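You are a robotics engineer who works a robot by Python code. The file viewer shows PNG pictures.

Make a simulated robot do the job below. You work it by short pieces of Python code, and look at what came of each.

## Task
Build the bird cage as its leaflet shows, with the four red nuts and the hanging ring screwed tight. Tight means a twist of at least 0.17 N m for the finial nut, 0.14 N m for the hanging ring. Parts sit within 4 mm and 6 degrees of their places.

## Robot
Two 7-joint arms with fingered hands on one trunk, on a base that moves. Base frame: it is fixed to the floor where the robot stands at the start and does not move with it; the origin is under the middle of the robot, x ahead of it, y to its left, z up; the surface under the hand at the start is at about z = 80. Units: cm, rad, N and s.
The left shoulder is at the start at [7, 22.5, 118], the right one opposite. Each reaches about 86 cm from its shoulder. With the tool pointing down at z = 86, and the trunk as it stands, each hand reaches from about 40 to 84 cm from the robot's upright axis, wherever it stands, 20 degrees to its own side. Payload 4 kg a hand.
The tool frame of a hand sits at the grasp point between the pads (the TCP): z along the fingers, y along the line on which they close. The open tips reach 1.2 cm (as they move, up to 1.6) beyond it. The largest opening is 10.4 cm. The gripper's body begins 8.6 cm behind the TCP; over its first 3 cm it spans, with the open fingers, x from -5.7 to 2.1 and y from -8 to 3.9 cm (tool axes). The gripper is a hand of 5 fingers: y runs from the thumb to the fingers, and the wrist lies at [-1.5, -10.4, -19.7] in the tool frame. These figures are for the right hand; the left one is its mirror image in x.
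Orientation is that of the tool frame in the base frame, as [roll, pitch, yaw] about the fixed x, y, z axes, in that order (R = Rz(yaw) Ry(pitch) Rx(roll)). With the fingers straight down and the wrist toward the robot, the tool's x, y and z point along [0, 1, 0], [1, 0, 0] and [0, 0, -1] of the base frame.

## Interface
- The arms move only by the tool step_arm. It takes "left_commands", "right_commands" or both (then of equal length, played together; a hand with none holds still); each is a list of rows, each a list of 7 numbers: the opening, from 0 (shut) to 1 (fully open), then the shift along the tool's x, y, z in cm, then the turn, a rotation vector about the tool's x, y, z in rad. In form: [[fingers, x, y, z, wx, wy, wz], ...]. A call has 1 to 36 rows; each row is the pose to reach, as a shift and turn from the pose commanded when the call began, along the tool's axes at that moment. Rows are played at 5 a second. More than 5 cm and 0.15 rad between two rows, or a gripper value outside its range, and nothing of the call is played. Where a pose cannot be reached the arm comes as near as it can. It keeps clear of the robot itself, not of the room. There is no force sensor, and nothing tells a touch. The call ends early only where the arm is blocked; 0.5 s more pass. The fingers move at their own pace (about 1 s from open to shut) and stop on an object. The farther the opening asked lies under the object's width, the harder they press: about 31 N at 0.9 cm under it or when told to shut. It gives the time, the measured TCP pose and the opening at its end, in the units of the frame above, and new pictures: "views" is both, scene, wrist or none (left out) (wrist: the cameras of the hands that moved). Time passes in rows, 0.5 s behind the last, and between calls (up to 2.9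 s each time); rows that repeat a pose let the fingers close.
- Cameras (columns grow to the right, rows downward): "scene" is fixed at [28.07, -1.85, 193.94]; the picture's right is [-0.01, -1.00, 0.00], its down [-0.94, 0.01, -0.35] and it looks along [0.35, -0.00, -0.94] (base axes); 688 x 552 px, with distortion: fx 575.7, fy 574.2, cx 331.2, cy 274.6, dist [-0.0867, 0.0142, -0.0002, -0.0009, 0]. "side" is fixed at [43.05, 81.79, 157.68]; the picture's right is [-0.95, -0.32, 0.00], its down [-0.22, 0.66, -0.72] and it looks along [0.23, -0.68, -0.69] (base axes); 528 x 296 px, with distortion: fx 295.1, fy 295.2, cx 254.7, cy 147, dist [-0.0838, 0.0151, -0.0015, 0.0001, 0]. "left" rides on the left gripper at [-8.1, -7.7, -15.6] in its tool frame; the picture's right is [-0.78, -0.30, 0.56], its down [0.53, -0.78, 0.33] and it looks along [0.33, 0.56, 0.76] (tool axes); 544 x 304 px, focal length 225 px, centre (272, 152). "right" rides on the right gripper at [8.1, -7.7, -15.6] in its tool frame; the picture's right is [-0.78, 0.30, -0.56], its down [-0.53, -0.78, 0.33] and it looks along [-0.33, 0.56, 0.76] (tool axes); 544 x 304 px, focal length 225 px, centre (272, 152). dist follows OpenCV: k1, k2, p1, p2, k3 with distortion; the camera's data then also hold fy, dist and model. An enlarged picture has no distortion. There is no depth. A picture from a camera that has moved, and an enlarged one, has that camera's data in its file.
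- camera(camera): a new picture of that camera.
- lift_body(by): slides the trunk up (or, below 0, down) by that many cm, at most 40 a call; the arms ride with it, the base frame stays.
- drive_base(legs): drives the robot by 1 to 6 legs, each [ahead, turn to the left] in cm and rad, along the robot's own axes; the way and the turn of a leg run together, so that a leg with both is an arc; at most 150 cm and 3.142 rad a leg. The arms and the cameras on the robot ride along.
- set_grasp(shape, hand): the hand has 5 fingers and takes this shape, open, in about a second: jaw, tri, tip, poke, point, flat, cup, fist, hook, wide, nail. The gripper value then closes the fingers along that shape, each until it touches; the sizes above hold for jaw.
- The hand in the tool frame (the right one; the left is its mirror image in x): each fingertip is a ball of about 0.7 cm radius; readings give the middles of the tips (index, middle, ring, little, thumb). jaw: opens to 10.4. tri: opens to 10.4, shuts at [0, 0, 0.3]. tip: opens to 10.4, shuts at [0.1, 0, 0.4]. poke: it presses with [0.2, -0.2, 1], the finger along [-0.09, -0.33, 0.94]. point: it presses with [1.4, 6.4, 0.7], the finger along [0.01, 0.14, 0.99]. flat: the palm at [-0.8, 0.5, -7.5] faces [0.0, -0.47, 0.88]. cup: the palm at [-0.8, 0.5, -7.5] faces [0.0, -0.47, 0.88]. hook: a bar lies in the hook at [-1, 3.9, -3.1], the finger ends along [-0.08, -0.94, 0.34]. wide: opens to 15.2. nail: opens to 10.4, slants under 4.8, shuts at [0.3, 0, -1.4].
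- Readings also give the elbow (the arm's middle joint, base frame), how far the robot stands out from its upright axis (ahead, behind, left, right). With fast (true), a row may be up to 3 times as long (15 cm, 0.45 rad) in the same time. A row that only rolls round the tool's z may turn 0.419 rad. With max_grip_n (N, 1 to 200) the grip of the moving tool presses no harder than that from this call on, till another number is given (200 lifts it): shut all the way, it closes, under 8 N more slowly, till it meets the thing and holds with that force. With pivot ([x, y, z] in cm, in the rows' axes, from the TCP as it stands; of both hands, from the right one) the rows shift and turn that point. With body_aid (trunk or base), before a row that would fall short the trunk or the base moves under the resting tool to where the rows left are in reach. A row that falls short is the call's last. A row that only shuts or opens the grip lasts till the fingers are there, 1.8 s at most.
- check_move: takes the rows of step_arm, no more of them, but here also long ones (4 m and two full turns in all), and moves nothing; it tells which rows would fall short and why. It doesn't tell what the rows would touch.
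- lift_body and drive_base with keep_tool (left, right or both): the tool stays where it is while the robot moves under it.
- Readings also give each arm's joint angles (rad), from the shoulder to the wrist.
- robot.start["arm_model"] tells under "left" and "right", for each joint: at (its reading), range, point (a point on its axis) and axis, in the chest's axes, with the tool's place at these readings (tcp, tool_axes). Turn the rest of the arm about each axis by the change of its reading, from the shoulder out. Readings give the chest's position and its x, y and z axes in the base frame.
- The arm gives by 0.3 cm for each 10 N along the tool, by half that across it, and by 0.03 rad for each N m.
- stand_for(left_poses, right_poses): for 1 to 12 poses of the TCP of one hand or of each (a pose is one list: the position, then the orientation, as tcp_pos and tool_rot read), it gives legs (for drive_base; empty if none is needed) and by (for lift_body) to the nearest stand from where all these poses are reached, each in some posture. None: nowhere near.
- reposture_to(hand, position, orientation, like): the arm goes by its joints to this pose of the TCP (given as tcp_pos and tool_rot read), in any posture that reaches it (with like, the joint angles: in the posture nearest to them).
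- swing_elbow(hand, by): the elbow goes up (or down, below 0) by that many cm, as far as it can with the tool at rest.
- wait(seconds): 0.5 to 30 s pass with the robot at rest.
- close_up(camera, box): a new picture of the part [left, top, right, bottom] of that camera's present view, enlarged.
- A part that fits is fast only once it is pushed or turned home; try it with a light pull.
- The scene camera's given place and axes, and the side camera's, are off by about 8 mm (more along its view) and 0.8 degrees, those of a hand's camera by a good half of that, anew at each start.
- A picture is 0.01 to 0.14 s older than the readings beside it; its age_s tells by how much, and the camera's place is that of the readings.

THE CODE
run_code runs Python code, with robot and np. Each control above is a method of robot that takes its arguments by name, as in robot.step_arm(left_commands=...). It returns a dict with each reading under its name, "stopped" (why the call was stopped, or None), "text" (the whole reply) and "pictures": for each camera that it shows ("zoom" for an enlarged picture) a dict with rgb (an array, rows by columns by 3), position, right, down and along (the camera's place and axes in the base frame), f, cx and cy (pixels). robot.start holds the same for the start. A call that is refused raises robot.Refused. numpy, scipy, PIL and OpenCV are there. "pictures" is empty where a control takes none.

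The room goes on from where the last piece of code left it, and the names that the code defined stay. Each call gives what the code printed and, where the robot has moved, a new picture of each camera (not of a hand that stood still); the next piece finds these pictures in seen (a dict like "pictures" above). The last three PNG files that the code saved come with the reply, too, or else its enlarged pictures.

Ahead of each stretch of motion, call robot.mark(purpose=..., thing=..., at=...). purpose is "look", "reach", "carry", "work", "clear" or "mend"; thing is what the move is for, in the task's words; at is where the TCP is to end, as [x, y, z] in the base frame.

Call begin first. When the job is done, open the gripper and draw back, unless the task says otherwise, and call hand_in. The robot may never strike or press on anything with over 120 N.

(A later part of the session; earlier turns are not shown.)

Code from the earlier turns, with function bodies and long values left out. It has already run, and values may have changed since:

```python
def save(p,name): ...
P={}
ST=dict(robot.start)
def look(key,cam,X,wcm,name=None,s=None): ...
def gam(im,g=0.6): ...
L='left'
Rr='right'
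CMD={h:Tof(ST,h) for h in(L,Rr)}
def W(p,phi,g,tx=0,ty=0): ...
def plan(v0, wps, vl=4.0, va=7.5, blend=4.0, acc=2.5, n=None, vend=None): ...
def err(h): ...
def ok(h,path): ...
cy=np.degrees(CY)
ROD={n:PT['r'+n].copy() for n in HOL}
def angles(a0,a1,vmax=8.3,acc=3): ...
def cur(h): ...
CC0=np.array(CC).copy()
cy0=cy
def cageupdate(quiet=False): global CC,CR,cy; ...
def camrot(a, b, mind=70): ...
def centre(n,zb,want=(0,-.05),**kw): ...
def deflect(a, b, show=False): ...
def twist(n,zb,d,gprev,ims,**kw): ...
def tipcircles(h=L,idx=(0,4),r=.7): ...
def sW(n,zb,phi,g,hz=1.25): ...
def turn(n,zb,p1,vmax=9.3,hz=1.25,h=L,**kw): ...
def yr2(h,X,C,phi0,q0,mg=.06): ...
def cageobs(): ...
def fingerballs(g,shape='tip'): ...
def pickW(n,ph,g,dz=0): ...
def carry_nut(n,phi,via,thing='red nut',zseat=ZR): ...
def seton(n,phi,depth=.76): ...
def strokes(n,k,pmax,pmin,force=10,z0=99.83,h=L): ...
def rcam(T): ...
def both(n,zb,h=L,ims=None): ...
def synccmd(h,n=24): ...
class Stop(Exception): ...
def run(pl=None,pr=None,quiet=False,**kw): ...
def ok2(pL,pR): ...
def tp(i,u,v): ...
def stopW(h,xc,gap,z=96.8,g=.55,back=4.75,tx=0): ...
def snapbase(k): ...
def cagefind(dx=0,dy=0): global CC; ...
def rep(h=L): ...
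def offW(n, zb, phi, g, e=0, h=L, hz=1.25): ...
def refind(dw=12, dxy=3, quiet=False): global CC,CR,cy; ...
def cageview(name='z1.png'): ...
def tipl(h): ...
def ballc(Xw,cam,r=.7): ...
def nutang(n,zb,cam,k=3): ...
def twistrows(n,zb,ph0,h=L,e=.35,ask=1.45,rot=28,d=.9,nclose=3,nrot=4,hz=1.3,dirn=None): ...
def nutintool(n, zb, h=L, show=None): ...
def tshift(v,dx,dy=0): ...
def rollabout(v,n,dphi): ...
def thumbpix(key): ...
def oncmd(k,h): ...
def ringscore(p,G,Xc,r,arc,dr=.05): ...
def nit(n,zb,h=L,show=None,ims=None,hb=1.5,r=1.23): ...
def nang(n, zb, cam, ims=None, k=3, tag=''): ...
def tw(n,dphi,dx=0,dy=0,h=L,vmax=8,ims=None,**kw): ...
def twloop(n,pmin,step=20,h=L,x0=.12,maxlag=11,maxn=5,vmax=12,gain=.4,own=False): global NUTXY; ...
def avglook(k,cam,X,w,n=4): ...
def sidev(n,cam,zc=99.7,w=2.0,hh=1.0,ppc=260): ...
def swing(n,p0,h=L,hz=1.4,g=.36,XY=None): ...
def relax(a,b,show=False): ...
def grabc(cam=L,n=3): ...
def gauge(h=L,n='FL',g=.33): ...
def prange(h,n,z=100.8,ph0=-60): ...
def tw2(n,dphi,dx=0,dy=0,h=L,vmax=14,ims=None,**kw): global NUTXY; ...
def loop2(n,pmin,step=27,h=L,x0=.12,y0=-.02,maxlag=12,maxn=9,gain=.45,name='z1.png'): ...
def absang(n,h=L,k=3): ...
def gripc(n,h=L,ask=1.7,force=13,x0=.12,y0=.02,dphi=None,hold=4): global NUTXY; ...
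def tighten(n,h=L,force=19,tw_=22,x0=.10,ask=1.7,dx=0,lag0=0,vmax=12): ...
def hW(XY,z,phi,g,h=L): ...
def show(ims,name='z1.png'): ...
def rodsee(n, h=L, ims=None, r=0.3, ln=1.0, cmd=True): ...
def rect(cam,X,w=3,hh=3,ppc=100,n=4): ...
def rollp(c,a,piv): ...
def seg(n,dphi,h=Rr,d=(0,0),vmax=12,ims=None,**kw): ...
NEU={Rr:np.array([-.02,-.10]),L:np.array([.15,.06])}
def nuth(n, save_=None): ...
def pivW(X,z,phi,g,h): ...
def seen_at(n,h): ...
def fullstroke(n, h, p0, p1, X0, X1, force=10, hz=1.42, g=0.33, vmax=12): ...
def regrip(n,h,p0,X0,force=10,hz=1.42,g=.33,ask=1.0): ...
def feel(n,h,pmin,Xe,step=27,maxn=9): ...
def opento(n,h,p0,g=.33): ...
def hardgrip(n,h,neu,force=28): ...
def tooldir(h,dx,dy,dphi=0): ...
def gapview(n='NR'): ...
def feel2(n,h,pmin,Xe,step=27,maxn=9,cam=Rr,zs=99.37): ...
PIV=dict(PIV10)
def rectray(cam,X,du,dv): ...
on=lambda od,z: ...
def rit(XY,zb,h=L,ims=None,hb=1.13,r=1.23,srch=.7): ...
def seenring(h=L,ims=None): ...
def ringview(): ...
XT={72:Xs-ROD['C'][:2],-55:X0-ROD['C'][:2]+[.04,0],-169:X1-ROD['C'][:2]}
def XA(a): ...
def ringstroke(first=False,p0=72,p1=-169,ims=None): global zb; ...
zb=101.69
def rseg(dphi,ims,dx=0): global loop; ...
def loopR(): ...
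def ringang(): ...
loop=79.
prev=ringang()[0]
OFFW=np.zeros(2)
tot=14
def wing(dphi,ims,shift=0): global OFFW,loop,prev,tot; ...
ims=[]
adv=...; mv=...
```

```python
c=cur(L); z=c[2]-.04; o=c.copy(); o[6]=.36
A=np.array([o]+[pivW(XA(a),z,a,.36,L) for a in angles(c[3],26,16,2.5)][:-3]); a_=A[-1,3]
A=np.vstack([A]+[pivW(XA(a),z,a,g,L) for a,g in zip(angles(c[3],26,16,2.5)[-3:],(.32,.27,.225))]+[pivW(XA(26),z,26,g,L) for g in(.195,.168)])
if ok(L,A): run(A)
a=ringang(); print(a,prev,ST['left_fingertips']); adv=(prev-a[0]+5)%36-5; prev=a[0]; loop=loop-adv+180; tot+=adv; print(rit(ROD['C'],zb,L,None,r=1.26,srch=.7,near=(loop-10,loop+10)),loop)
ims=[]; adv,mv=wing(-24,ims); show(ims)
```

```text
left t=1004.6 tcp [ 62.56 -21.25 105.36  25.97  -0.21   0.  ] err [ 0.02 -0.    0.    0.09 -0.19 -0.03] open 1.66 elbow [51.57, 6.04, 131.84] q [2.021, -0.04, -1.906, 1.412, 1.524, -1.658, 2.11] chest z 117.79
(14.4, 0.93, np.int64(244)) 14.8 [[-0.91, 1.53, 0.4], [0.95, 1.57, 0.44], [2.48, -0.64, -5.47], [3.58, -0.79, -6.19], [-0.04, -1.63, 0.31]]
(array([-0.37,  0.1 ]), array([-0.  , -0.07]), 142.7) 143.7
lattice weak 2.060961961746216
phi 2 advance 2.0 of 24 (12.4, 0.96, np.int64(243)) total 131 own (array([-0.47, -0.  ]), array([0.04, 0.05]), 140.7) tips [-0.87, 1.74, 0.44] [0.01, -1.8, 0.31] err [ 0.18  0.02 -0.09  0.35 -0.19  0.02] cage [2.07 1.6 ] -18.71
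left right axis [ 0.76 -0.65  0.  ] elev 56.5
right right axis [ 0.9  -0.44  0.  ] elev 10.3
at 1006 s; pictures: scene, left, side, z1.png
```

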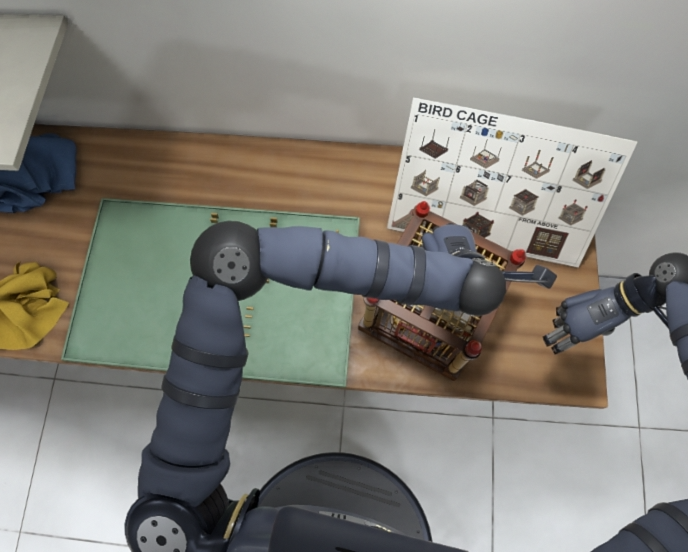

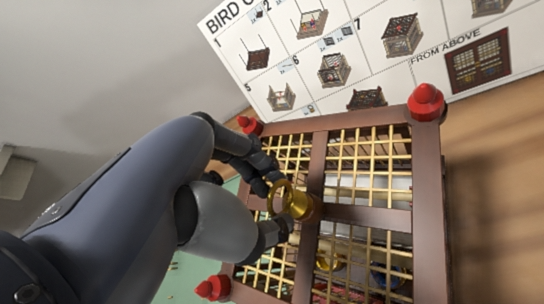

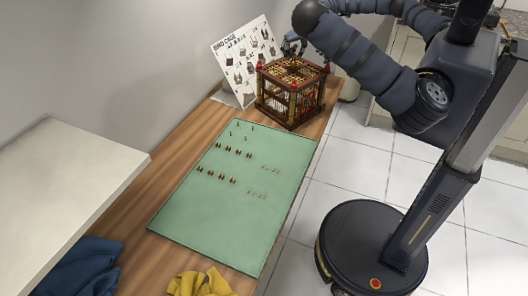

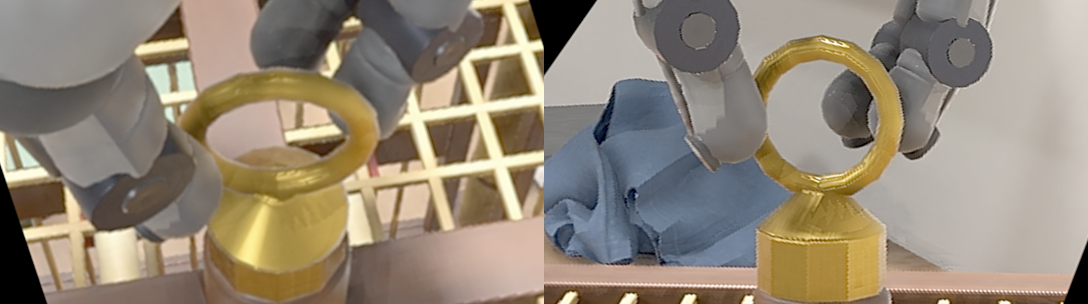

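```python
def wing(dphi,ims,shift=0,g=None):
    global loop,prev,OFFW,tot
    c=cur(L); A=angles(0,dphi,8,1.5); nrm=np.array([np.sin(np.radians(loop)),-np.cos(np.radians(loop))]); c0=ROD['C'].copy(); y0=cy
    p=np.array([rollp(c,a,PIV[L])+np.r_[XA(c[3]+a)-XA(c[3])+nrm*shift*a/dphi,0,0,0,0,0] for a in A])
    if g is not None: p[:,6]=g
    if not ok(L,p): raise Stop('reach')
    run(p,quiet=True); cageupdate(True); a=ringang(); adv=(prev-a[0]+5)%36-5; prev=a[0]; loop-=adv; tot+=adv; f=ST['left_fingertips']; q=rit(ROD['C'],zb,L,None,r=1.26,srch=.7,near=(loop-10,loop+10))
    print('phi %.0f'%cur(L)[3],'advance %.1f of %d'%(adv,-dphi),a,'total %.0f'%tot,'rel %.0f'%(loop-cur(L)[3]),'own',q,'tips',f[0],f[1],f[4],'err',err(L).round(2),'cage',(CC-CC0)[:2].round(2),round(cy-cy0,2))
    ims+=[rect(L,ROD['C']+[0,0,1.8],4.5,2.5),rect(Rr,ROD['C']+[0,0,1.6],5.4,3)]; return adv,np.linalg.norm(ROD['C']-c0)+abs(cy-y0)*.25
ims=[]; adv,mv=wing(-10,ims,g=.13); show(ims)
```

```text
phi -8 advance 15.0 of 10 (33.4, 0.88, np.int64(253)) total 146 rel 135 own (array([-0.41,  0.13]), array([ 0.06, -0.08]), 127.7) tips [-0.78, 1.6, 0.38] [0.88, 0.85, 0.24] [-0.34, -0.81, 0.11] err [ 0.13 -0.05 -0.12  0.4  -0.44  0.56] cage [2.08 1.58] -18.72
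left right axis [ 0.65 -0.76  0.  ] elev 56.3
right right axis [ 0.9  -0.44  0.  ] elev 10.3
at 1007 s; pictures: scene, left, side, z1.png
```

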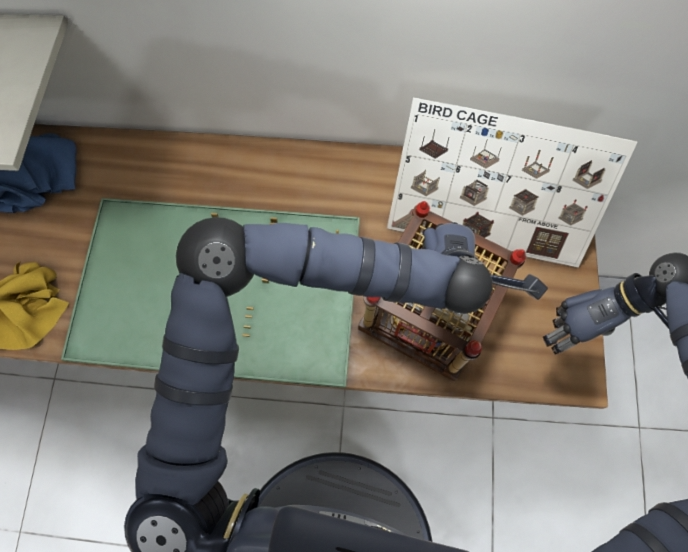

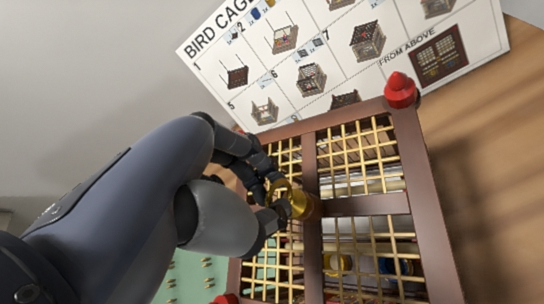

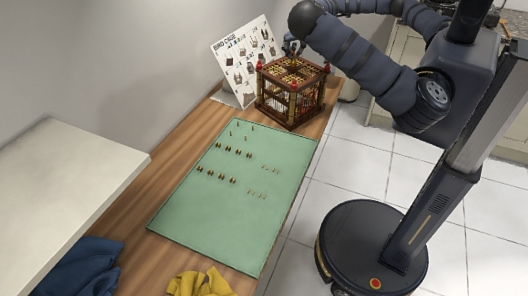

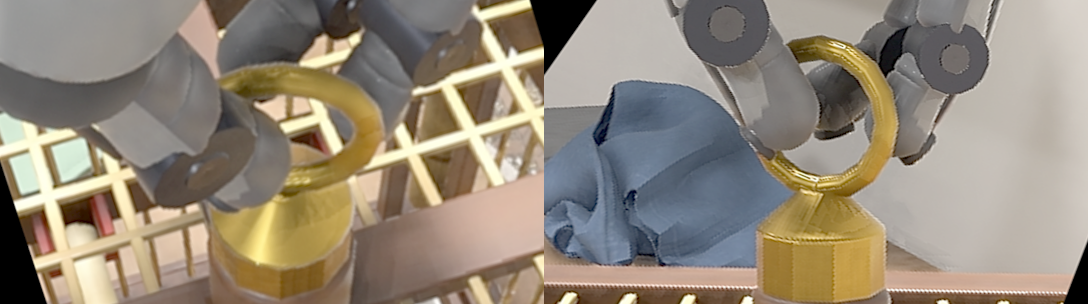

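```python
ims=[]; adv,mv=wing(-10,ims)
if adv>6 and mv<.1 and ST['left_fingertips'][4][0]>-.55: adv,mv=wing(-10,ims)
show(ims)
```

```text
phi -18 advance 0.2 of 10 (33.2, 0.86, np.int64(252)) total 146 rel 144 own (array([-0.37,  0.01]), array([0.02, 0.01]), 128.5) tips [-0.82, 1.79, 0.43] [0.91, 1.16, 0.27] [-0.46, -0.99, 0.26] err [ 0.18 -0.03 -0.11  0.39 -0.09  0.31] cage [2.08 1.58] -18.74
left right axis [ 0.52 -0.86  0.  ] elev 57.3
right right axis [ 0.9  -0.44  0.  ] elev 10.3
at 1008 s; pictures: scene, left, side, z1.png
```

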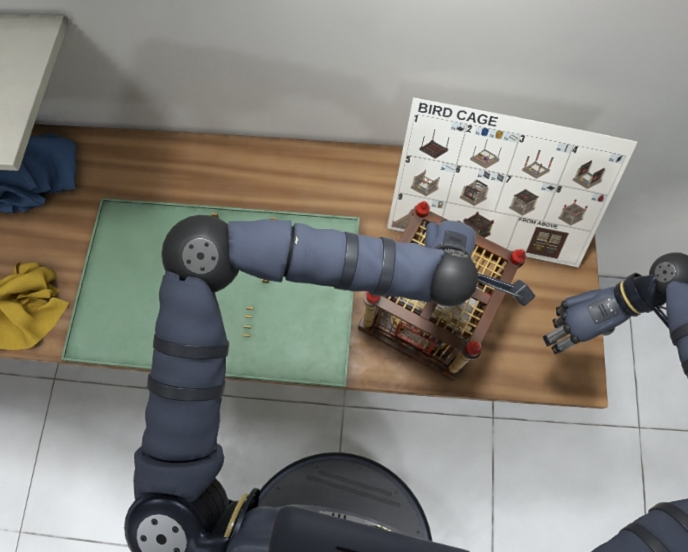

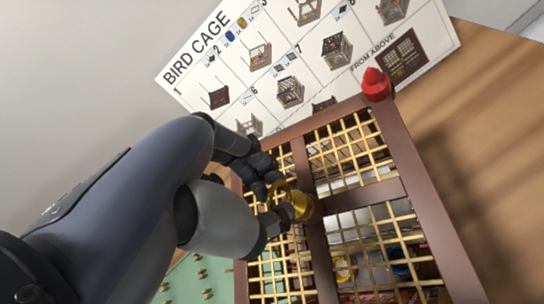

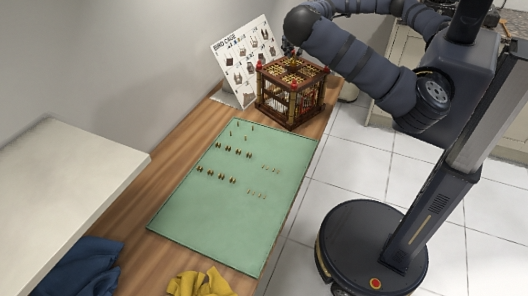

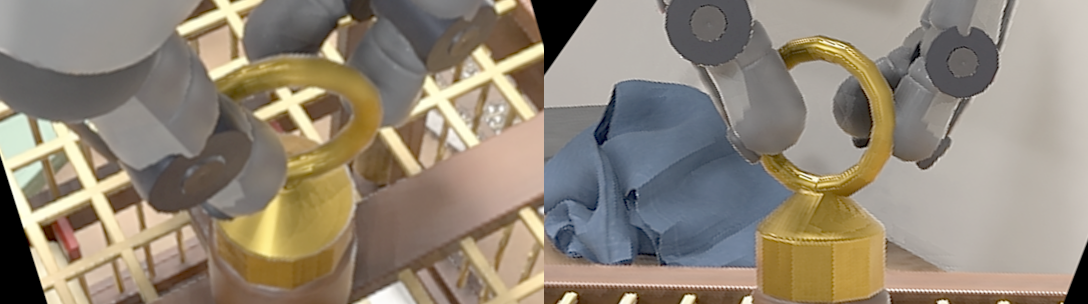

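```python
print(ST['left_opening']); r=gauge(L,'C',.30); print('err free',err(L).round(2),ringang(),ST['left_fingertips']); ims=[]; print(rit(ROD['C'],zb,L,ims,r=1.26,srch=.7,near=(loop-10,loop+10))); ims.append(ringview()); show(ims)
```

```text
1.55
gauge: rot [0.042 0.004 0.217] shift [0.121 0.033 0.002] res 1.16 => twist 0.126 Nm, side 8 N
err free [ 0.12 -0.08  0.03  0.15 -0.09  0.02] (31.6, 0.91, np.int64(252)) [[-0.88, 2.28, 0.38], [0.9, 2.23, 0.37], [2.45, -0.74, -5.67], [3.66, -0.83, -6.21], [0.06, -2.42, 0.39]]
(array([-0.29,  0.11]), array([-0.02, -0.07]), 128.5)
right right axis [ 0.9  -0.44  0.  ] elev 13.4
at 1009 s; pictures: scene, left, side, z1.png
```

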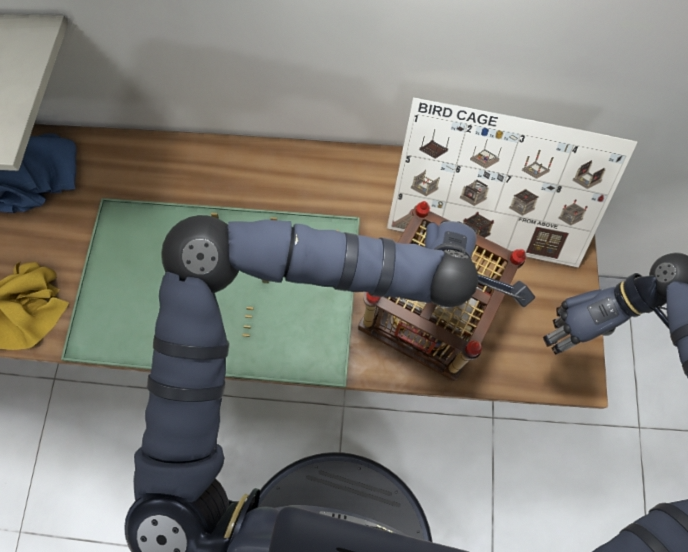

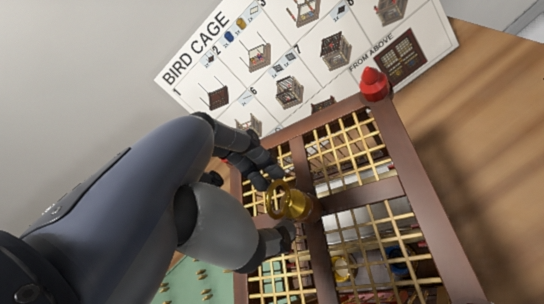

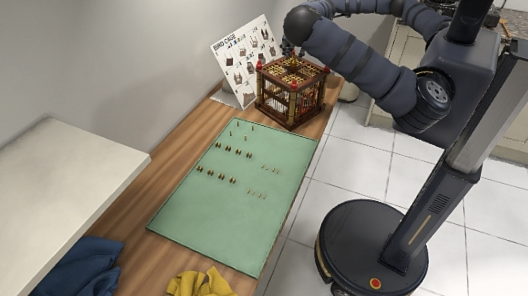

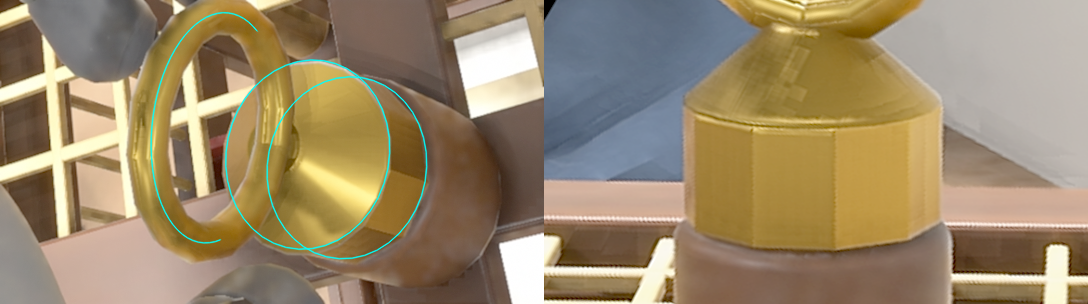

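```python
zb=101.65; q=rit(ROD['C'],zb,L,None,r=1.26,srch=.7,near=(loop-10,loop+10)); c=cur(L); t=tshift(c,q[0][0]-.04,q[0][1]-.14); t[2]=zb+.84; t[6]=.34
robot.mark(purpose='work',thing='hanging ring',at=[float(x) for x in t[:3].round(1)])
mid=t.copy(); mid[2]=c[2]-.8; mid[6]=.38; run(plan(c,[mid,t],vl=1.2,blend=.6)); ims=[]; q=rit(ROD['C'],zb,L,ims,r=1.26,srch=.5,near=(loop-10,loop+10)); print(q,ST['left_fingertips']); ims.append(rect(Rr,ROD['C']+[0,0,-.2],3.6,2)); show(ims)
```

```text
left t=1010.4 tcp [ 62.66 -21.29 102.34 -17.98  -0.03   0.17] err [ 0.05  0.13 -0.15  0.15 -0.09  0.02] open 3.53 elbow [54.66, 13.44, 129.9] q [1.967, 0.199, -1.902, 1.7, 1.262, -1.234, 1.585] chest z 117.94
(array([-0.06,  0.1 ]), array([-0.02, -0.01]), 133.0) [[-0.84, 2.47, 0.36], [0.92, 2.53, 0.33], [2.41, -0.68, -5.53], [3.66, -0.83, -6.21], [-0.01, -2.56, 0.35]]
right right axis [ 0.9  -0.44  0.  ] elev 13.1
at 1010 s; pictures: scene, left, side, z1.png
```

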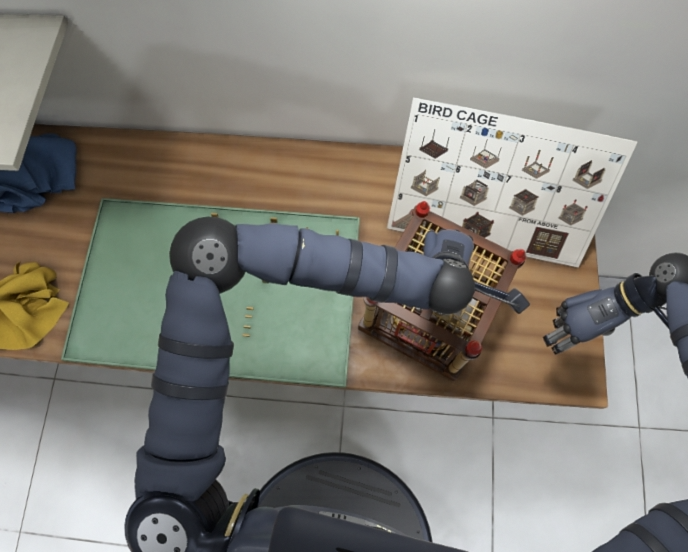

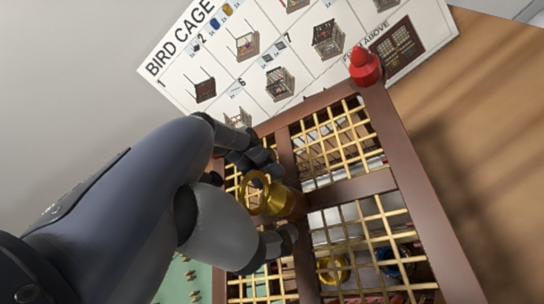

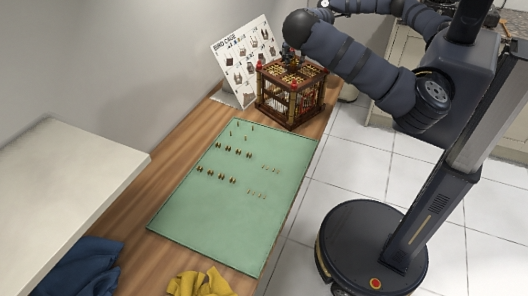

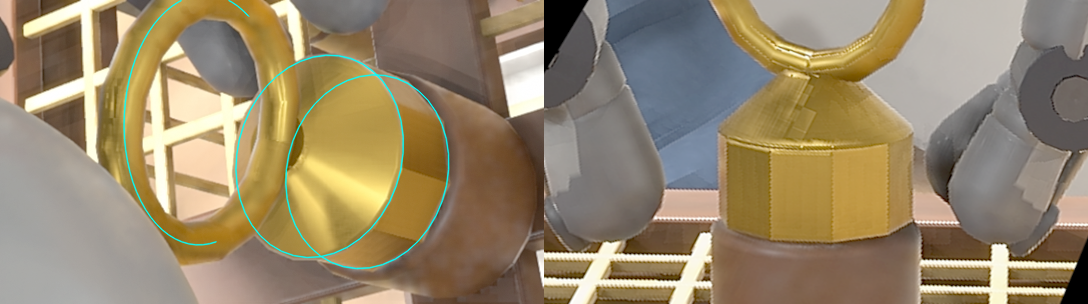

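```python
w=tshift(cur(L),-.07,-.03); w[2]+=.1; w[6]=1/10.4; run([w]*4,max_grip_n=18); cageupdate(); ims=[]; q=rit(ROD['C'],zb,L,ims,r=1.26,srch=.5,near=(loop-10,loop+10)); print(q,ST['left_fingertips'],ringang()); ims.append(rect(Rr,ROD['C']+[0,0,-.2],3.6,2)); show(ims)
```

```text
left t=1011.7 tcp [ 62.77 -21.29 102.76 -17.75  -0.09   0.  ] err [ 0.21  0.19  0.17 -0.03 -0.09  0.25] open 0.92 elbow [54.7, 13.51, 130.08] q [1.97, 0.201, -1.899, 1.698, 1.265, -1.236, 1.581] chest z 117.92
cage step [-0.1  -0.74 -0.56] total [1.98 0.83] -19.29 score 7.7
(array([-0.16,  0.59]), array([0.06, 0.2 ]), 138.0) [[-0.87, 0.85, 0.36], [0.95, 0.34, -0.02], [2.53, -0.76, -6.06], [3.61, -0.64, -6.57], [-0.11, 0.25, -0.28]] (11.6, 0.81, np.int64(254))
right right axis [ 0.89 -0.45  0.  ] elev 13.4
at 1013 s; pictures: scene, left, side, z1.png
```

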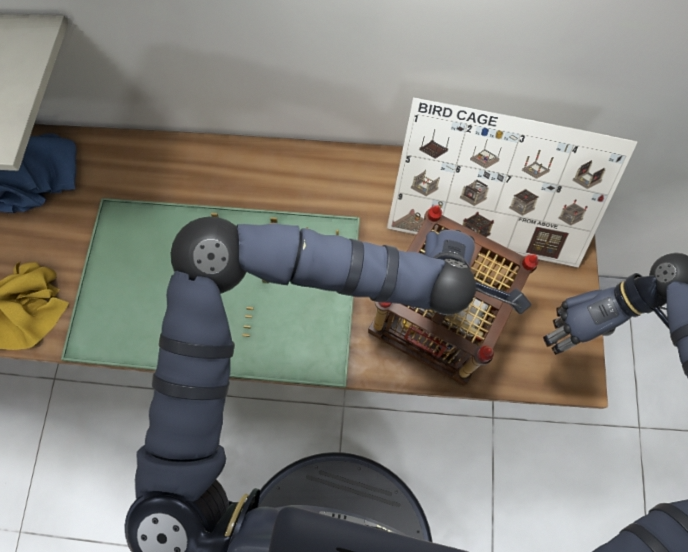

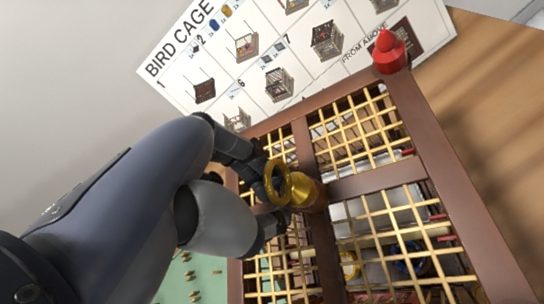

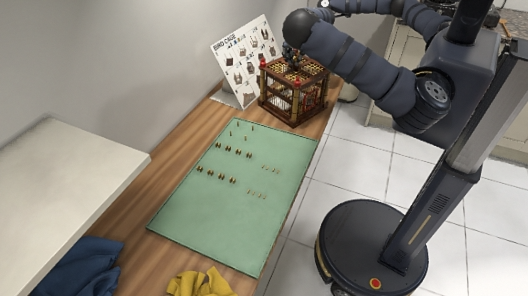

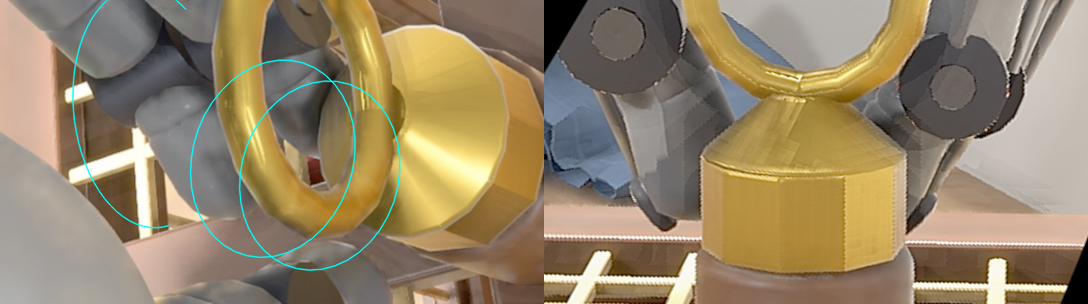

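```python
refind(4,2.6); cageupdate(); print(ROD,(CC-CC0)[:2],cy-cy0); print((np.linalg.inv(CMD[L])@[*ROD['C'],1]).round(2))
look('s0','scene',np.r_[CC[:2],92],50,s=1); save(gam(P['s0']['rgb'],.7),'z1.png'); look('s1','side',np.r_[CC[:2],92],50,s=1); save(gam(P['s1']['rgb'],.7),'z2.png')
```

```text
cage step [0.02 0.1  0.01] total [ 1.2  -0.47] -19.27 score 10.8
cage step [ 0.   -0.   -0.01] total [ 1.2  -0.47] -19.28 score 10.8
{'FL': array([ 74.75 , -20.155, 100.518]), 'FR': array([ 65.022, -36.401, 100.515]), 'NL': array([ 58.585, -10.397, 100.518]), 'NR': array([ 48.754, -26.687, 100.517]), 'C': array([ 61.872, -23.408, 102.505])} [ 1.199 -0.474] -19.2822606924289
[-2.05 -0.06  0.09  1.  ]
at 1013 s; pictures: z1.png, z2.png
```

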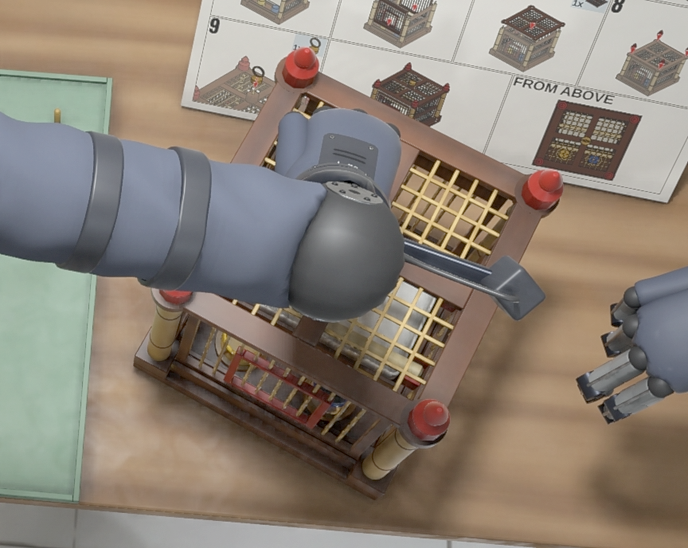

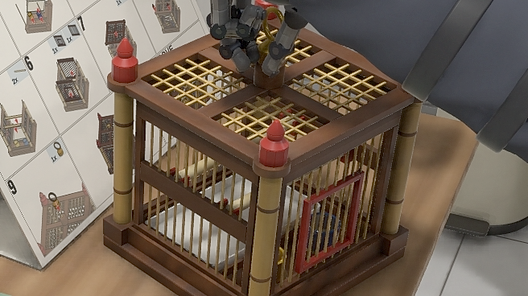

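```python
c=cur(L); print(c.round(2),err(L).round(2),ST['left_fingertips']); loop=128.
a=tshift(c,.7,0); a[6]=0
def pushW(Xc,loopaz,z,gap=0.,lead=0.,ix=(-.85,.6),rad=1.39):
    # index ball beside the loop's end at azimuth loopaz, pushing it clockwise with its outer side
    e_=np.array([np.cos(np.radians(loopaz)),np.sin(np.radians(loopaz))]); n_=np.array([-e_[1],e_[0]]); B=Xc[:2]+rad*e_+(.9+gap)*n_
    return tshift(W([*B,z],loopaz+lead,0),-ix[0],-ix[1])
t=pushW(ROD['C'],loop-180,zb+3.38+.3,gap=.6); print(t.round(2))
pL=np.vstack([[(a+c)/2*[1,1,1,1,1,1,0]+[0,0,0,0,0,0,c[6]]],plan(a,[a+[0,0,2,-6,0,0,0],t],vl=1.3,va=7,blend=1)]); pL=np.vstack([pL,pL[-1:]])
robot.mark(purpose='mend',thing='hanging ring',at=[float(x) for x in t[:3].round(1)])
if ok(L,pL): run(pL,max_grip_n=20)
cageupdate(); cageobs(); print(ST['left_fingertips'],ringang()); ims=[]; q=rit(ROD['C'],zb,L,ims,r=1.26,srch=.6,near=(loop-25,loop+25)); print(q); ims+=[rect(L,ROD['C']+[0,0,1.8],4.5,2.5),rect(Rr,ROD['C']+[0,0,1.6],5.4,3)]; show(ims)
```

```text
[ 62.56 -21.48 102.59 -18.     0.     0.     0.1 ] [ 0.21  0.19  0.17 -0.03 -0.09  0.25] [[-0.87, 0.85, 0.36], [0.95, 0.34, -0.02], [2.53, -0.76, -6.06], [3.61, -0.64, -6.57], [-0.11, 0.25, -0.28]]
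[ 64.21 -22.58 105.33 -52.     0.     0.     0.  ]
left t=1014.7 tcp [ 64.44 -22.56 105.28 -51.78   0.26   0.23] err [ 0.23  0.02 -0.05  0.35 -0.02  0.22] open 0.0 elbow [55.89, 17.46, 127.86] q [1.906, 0.328, -1.794, 1.607, 1.44, -0.958, 0.787] chest z 118.04
cage step [-0.01  0.01  0.02] total [ 1.19 -0.47] -19.26 score 15.1
[[-0.92, -0.01, 0.26], [0.91, -0.64, -0.25], [2.51, -0.49, -6.58], [3.72, -0.63, -7.0], [-0.15, 1.01, -0.35]] (12.2, 0.94, np.int64(244))
(array([-2.49, -0.73]), array([ 0.03, -0.06]), 139.0)
left right axis [-0.16 -0.99  0.  ] elev 62.8
right right axis [ 0.9  -0.44  0.  ] elev 11.0
at 1015 s; pictures: scene, left, side, z1.png
```

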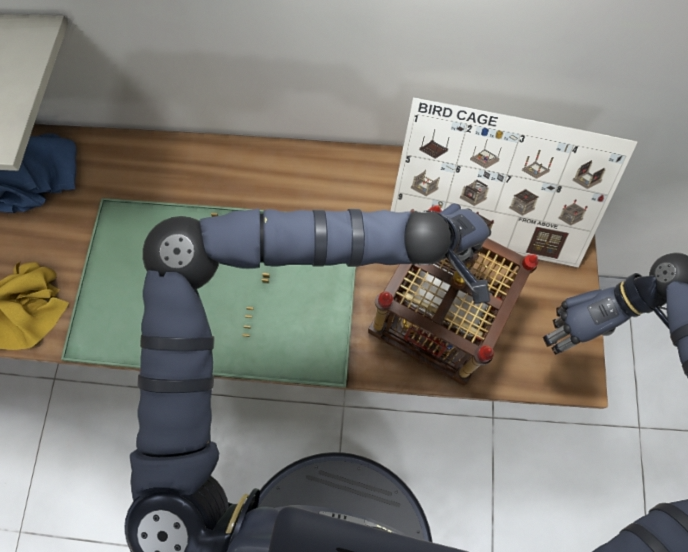

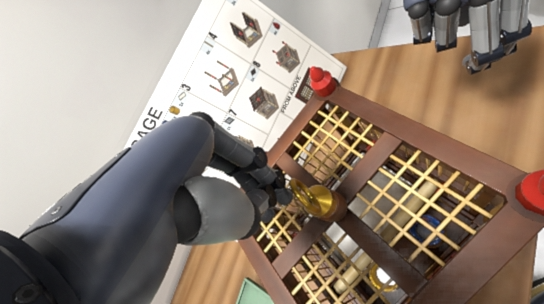

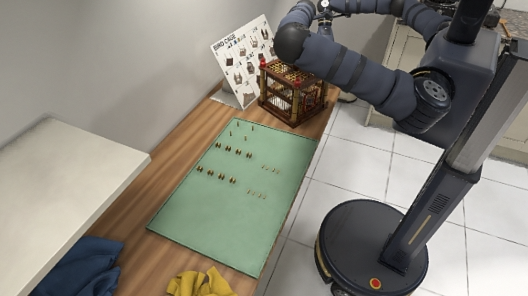

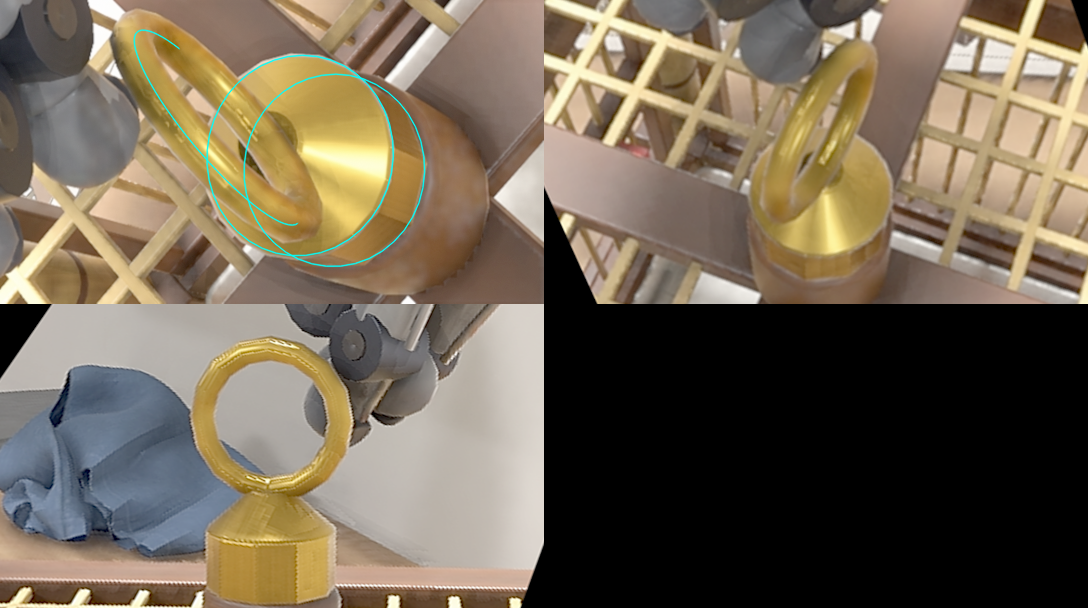

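```python
q=rit(ROD['C'],zb,L,None,r=1.26,srch=.6,near=(130,155)); print(q); BI=np.array([.1,.05])
Xc=(CMD[L]@[*(q[0]-BI),0,1])[:2]; dC=Xc-ROD['C'][:2]; print(Xc,dC); loop=143.5; prev=ringang()[0]; tot=0; z=zb+3.38+.2; az=loop-180
def PW(az,gap=0): return pushW(ROD['C'][:2]+dC,az,z,gap=gap,ix=(-.92,0.),rad=1.28)
def push(daz,ims,pre=[]):
    global az,prev,tot,loop
    p=np.array(list(pre)+[PW(az+a) for a in angles(0,daz,7,1.5)]); c0=ROD['C'].copy(); y0=cy
    if not ok(L,p): raise Stop('reach')
    run(p,quiet=True); az+=daz; cageupdate(True); a=ringang(); adv=(prev-a[0]+5)%36-5; prev=a[0]; loop-=adv; tot+=adv; f=ST['left_fingertips']; q=rit(ROD['C'],zb,L,None,r=1.26,srch=.7,near=(loop-10,loop+10))
    want=(np.linalg.inv(CMD[L])@[*(ROD['C'][:2]+dC),0,1])[:2]+BI
    print('az %.0f'%az,'advance %.1f of %d'%(adv,-daz),a,'total %.0f'%tot,'lag %.0f'%(loop-180-az),'own',q,'give',(q[0]-want).round(2),'index',f[0],'err',err(L).round(2),'cage',(CC-CC0)[:2].round(2),round(cy-cy0,2))
    ims+=[rect(L,ROD['C']+[0,0,1.8],4.5,2.5),rect(Rr,ROD['C']+[0,0,1.6],5.4,3)]; return adv,np.linalg.norm(ROD['C']-c0)
c=cur(L); s=PW(az,.15); robot.mark(purpose='work',thing='hanging ring',at=[float(x) for x in PW(az-55)[:3].round(1)])
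ims=[]; print(push(-22,ims,pre=[c+(s-c)*k for k in(.33,.67,1)])); show(ims)
```

```text
(array([-2.49, -0.73]), array([ 0.03, -0.06]), 139.0)
[ 61.689 -23.564] [-0.174 -0.163]
az -58 advance 4.6 of 22 (7.6, 0.93, np.int64(254)) total 5 lag 17 own (array([-2.11, -1.18]), array([ 0.03, -0.02]), 135.9) give [-0.38  0.05] index [-0.8, -0.08, 0.09] err [ 0.32  0.29 -0.12  0.   -0.4   0.13] cage [ 1.19 -0.47] -19.26
left right axis [-0.22 -0.97  0.  ] elev 62.1
right right axis [ 0.9  -0.44  0.  ] elev 11.0
(4.6, np.float64(0.006738624493984236))
at 1017 s; pictures: scene, left, side, z1.png
```

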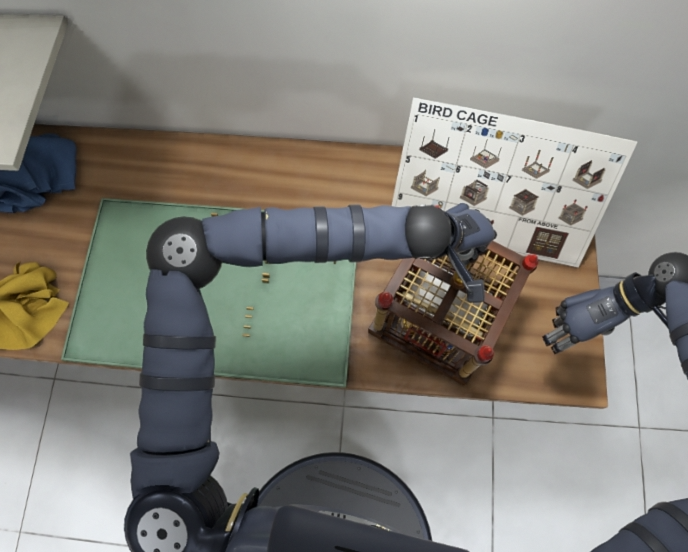

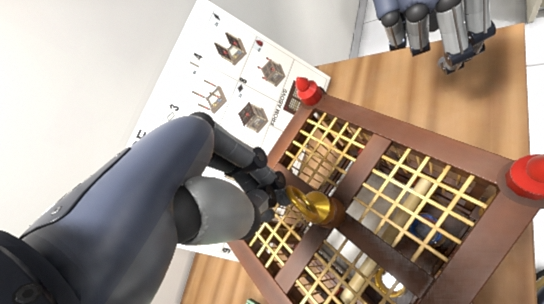

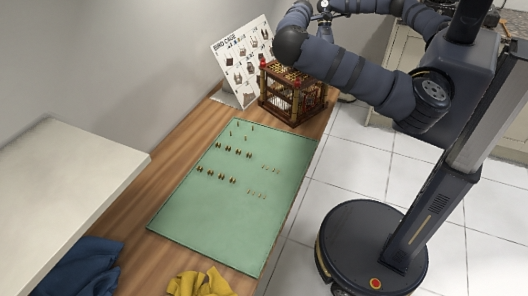

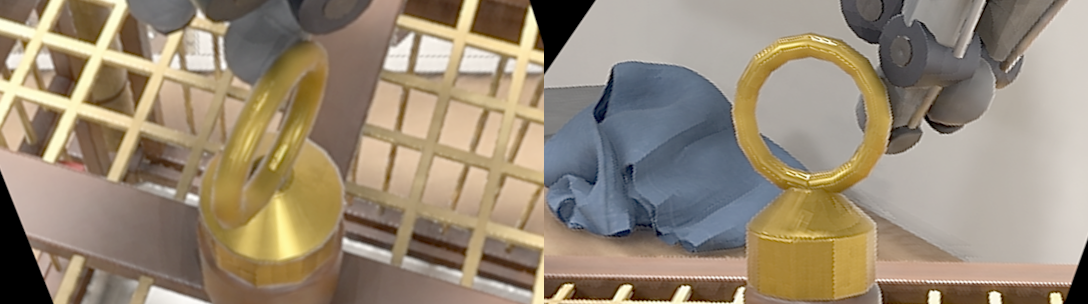

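```python
r=gauge(L,'C',.30); print('err free',err(L).round(2),ringang(),ST['left_fingertips']); ims=[]; print(rit(ROD['C'],zb,L,ims,r=1.26,srch=.7,near=(loop-12,loop+12))); ims.append(rect(Rr,ROD['C']+[0,0,1.6],5.4,3)); show(ims); print((CC-CC0)[:2],cy-cy0)
```

```text
gauge: rot [-0.075 -0.078  0.337] shift [0.168 0.098 0.035] res 1.83 => twist 0.196 Nm, side 13 N
err free [ 0.31  0.26 -0.2   0.01 -0.19 -0.1 ] (7.3, 0.94, np.int64(254)) [[-0.74, 0.3, -0.07], [1.02, -0.29, -0.69], [2.39, -0.76, -5.56], [3.61, -0.76, -6.22], [0.0, 0.87, -0.73]]
(array([-1.9 , -1.08]), array([ 0.04, -0.06]), 135.9)
right right axis [ 0.9  -0.44  0.  ] elev 11.0
[ 1.18 -0.48] -19.275160575581815
at 1027 s; pictures: scene, left, side, z1.png
```

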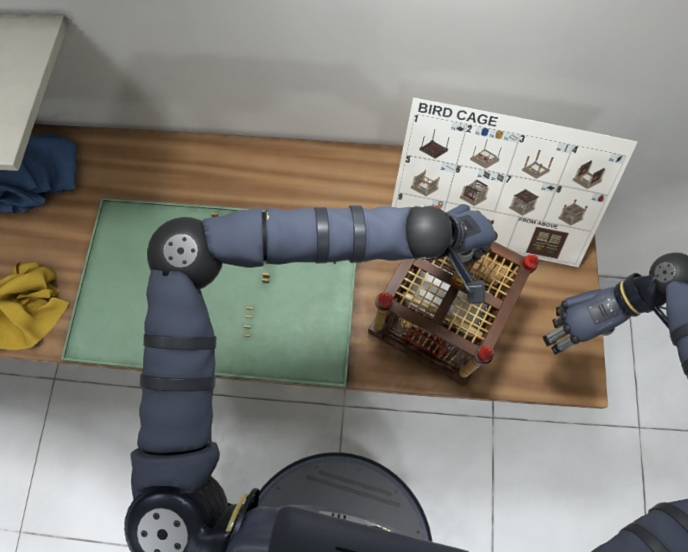

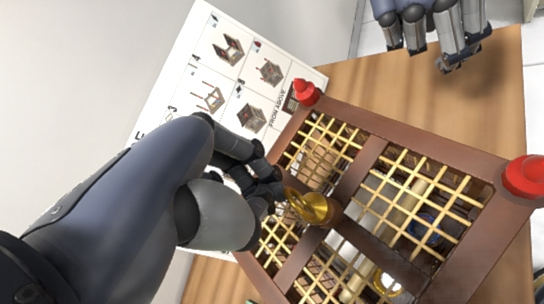

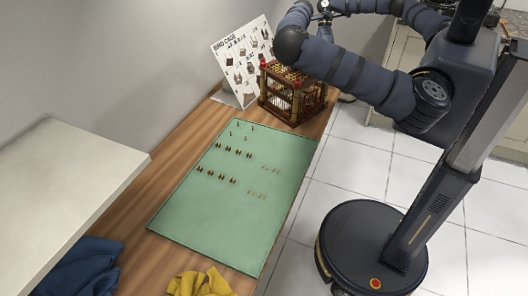

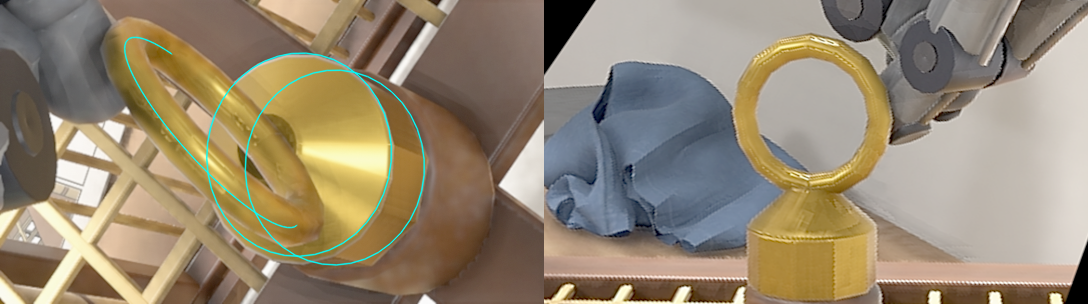

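```python
c=cur(L); a=tshift(c,1.0,0); b=tshift(c,1.2,0); b[2]+=2.6
robot.mark(purpose='mend',thing='left hand, fingers wedged beside the hanging ring',at=[float(x) for x in b[:3].round(1)])
pL=plan(c,[a,b],vl=1.2,blend=.5); w=b.copy(); w[6]=.75
r=run(np.vstack([pL,w])); print(r['text'][:400]); print(ST['left_fingertips'],ST['left_opening'],ringang()); cageupdate()
save(rect(Rr,ROD['C']+[1,0,4],7,5,ppc=70),'z1.png')
```

```text
left t=1029.6 tcp [ 64.92 -23.07 107.71 -58.43  -0.15   0.4 ] err [-0.01  0.01 -0.12  0.08 -0.42  0.07] open 7.62 elbow [55.7, 17.39, 128.14] q [1.902, 0.332, -1.733, 1.536, 1.555, -0.962, 0.56] chest z 118.07
time_s: 1029.6
left_tcp_pos: [64.92, -23.07, 107.71]
left_tool_rot: [3.139, -0.007, 0.551]
left_opening: 7.62
left_shape: tri
left_fingertips: [[-0.93, 4.57, 0.42], [0.77, 4.56, 0.35], [2.39, -0.76, -5.56], [3.61, -0.76, -6.22], [0.04, -4.72, 0.27]]
left_joint angles: [1.902, 0.332, -1.733, 1.536, 1.555, -0.962, 0.56]
left_elbow: [55.7, 17.39, 128.14]
right_tcp_pos: [52.32, -44.01, 94.99]
right_to
[[-0.93, 4.57, 0.42], [0.77, 4.56, 0.35], [2.39, -0.76, -5.56], [3.61, -0.76, -6.22], [0.04, -4.72, 0.27]] 7.62 (7.3, 0.95, np.int64(254))
cage step [-0.01 -0.01  0.01] total [ 1.18 -0.49] -19.26 score 14.6
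right right axis [ 0.88 -0.47  0.  ] elev 7.0
at 1030 s; pictures: scene, left, side, z1.png
```

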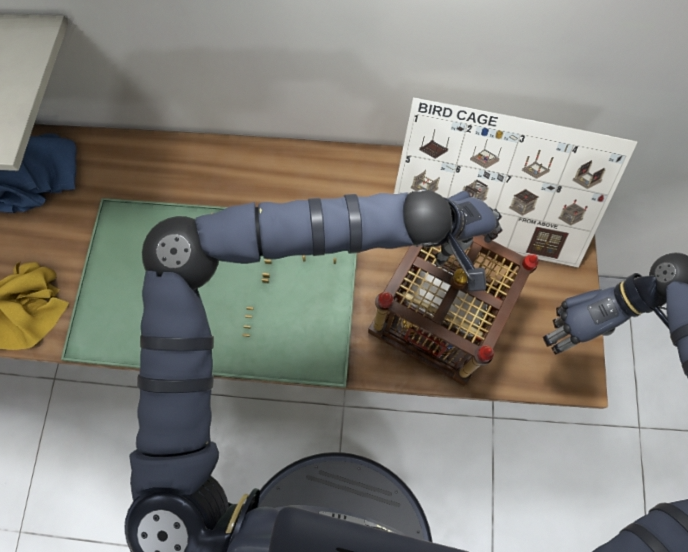

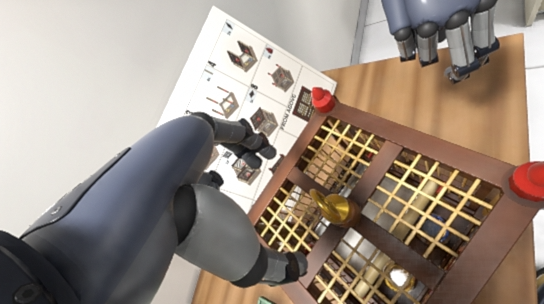

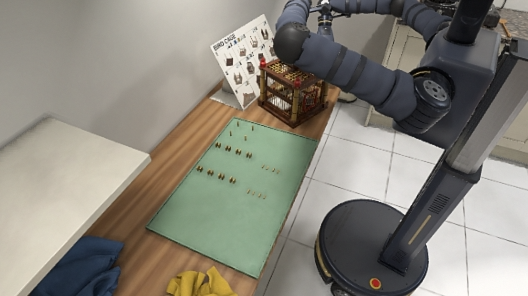

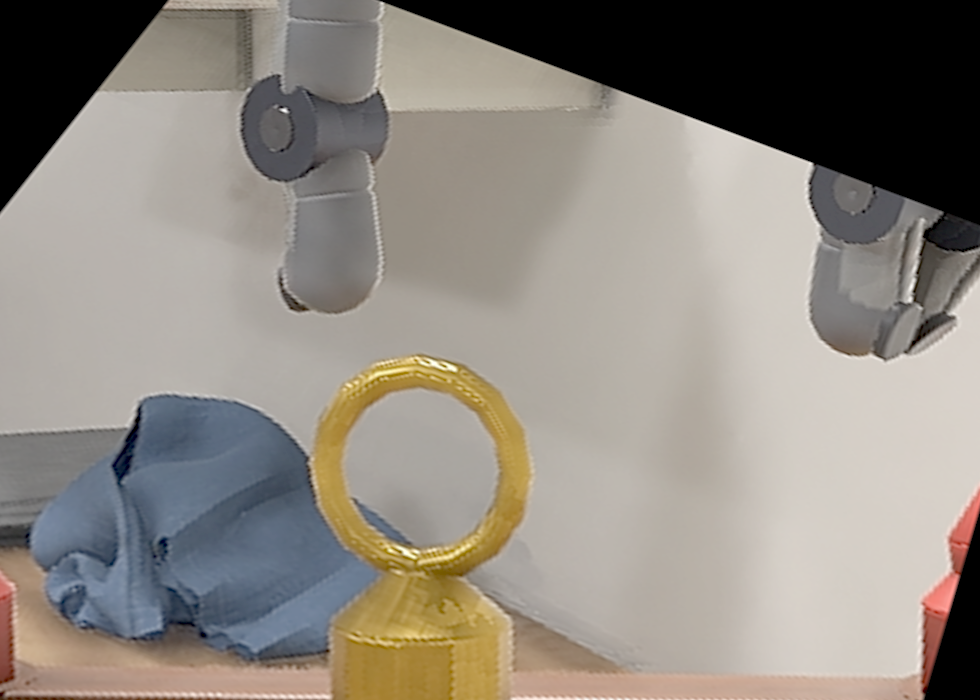

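```python
PIV[L]=(.15,.08); NEU[L]=np.array([.17,.05]); zb=101.69; c=cur(L); Xc=ROD['C'][:2]+np.array([XT[-55][0],XT[-55][1]])*.7+.3*XT[72]
t=pivW(XA(-5),zb+1.0,-5,.35,L); hi=pivW(XA(-15),zb+5.6,-15,.42,L)
pL=plan(c,[hi,pivW(XA(-5),zb+3,-5,.4,L),t],vl=1.6,va=7.5,blend=[1,1]); robot.mark(purpose='reach',thing='hanging ring',at=[float(x) for x in t[:3].round(1)])
if ok(L,pL): run(pL,max_grip_n=10)
cageupdate(); ims=[]; q=rit(ROD['C'],zb,L,ims,r=1.26,srch=.5,near=(loop-12,loop+12)); print(q,ST['left_fingertips'],ringang()); ims.append(rect(Rr,ROD['C']+[0,0,-.2],3.6,2)); show(ims)
```

```text
left t=1032.3 tcp [ 61.76 -23.64 102.7   -5.14  -0.03   0.11] err [ 0.    0.04  0.01  0.11 -0.04 -0.14] open 3.66 elbow [53.2, 8.74, 131.41] q [2.007, 0.047, -1.934, 1.585, 1.358, -1.335, 1.78] chest z 117.86
cage step [ 0.02 -0.01  0.01] total [ 1.2  -0.49] -19.25 score 4.8
(array([0.14, 0.12]), array([-0.14, -0.11]), 146.9) [[-0.89, 2.53, 0.41], [0.89, 2.61, 0.37], [2.39, -0.76, -5.56], [3.7, -0.81, -6.22], [0.05, -2.49, 0.31]] (6.5, 0.88, np.int64(257))
right right axis [ 0.9  -0.44  0.  ] elev 13.9
at 1032 s; pictures: scene, left, side, z1.png
```

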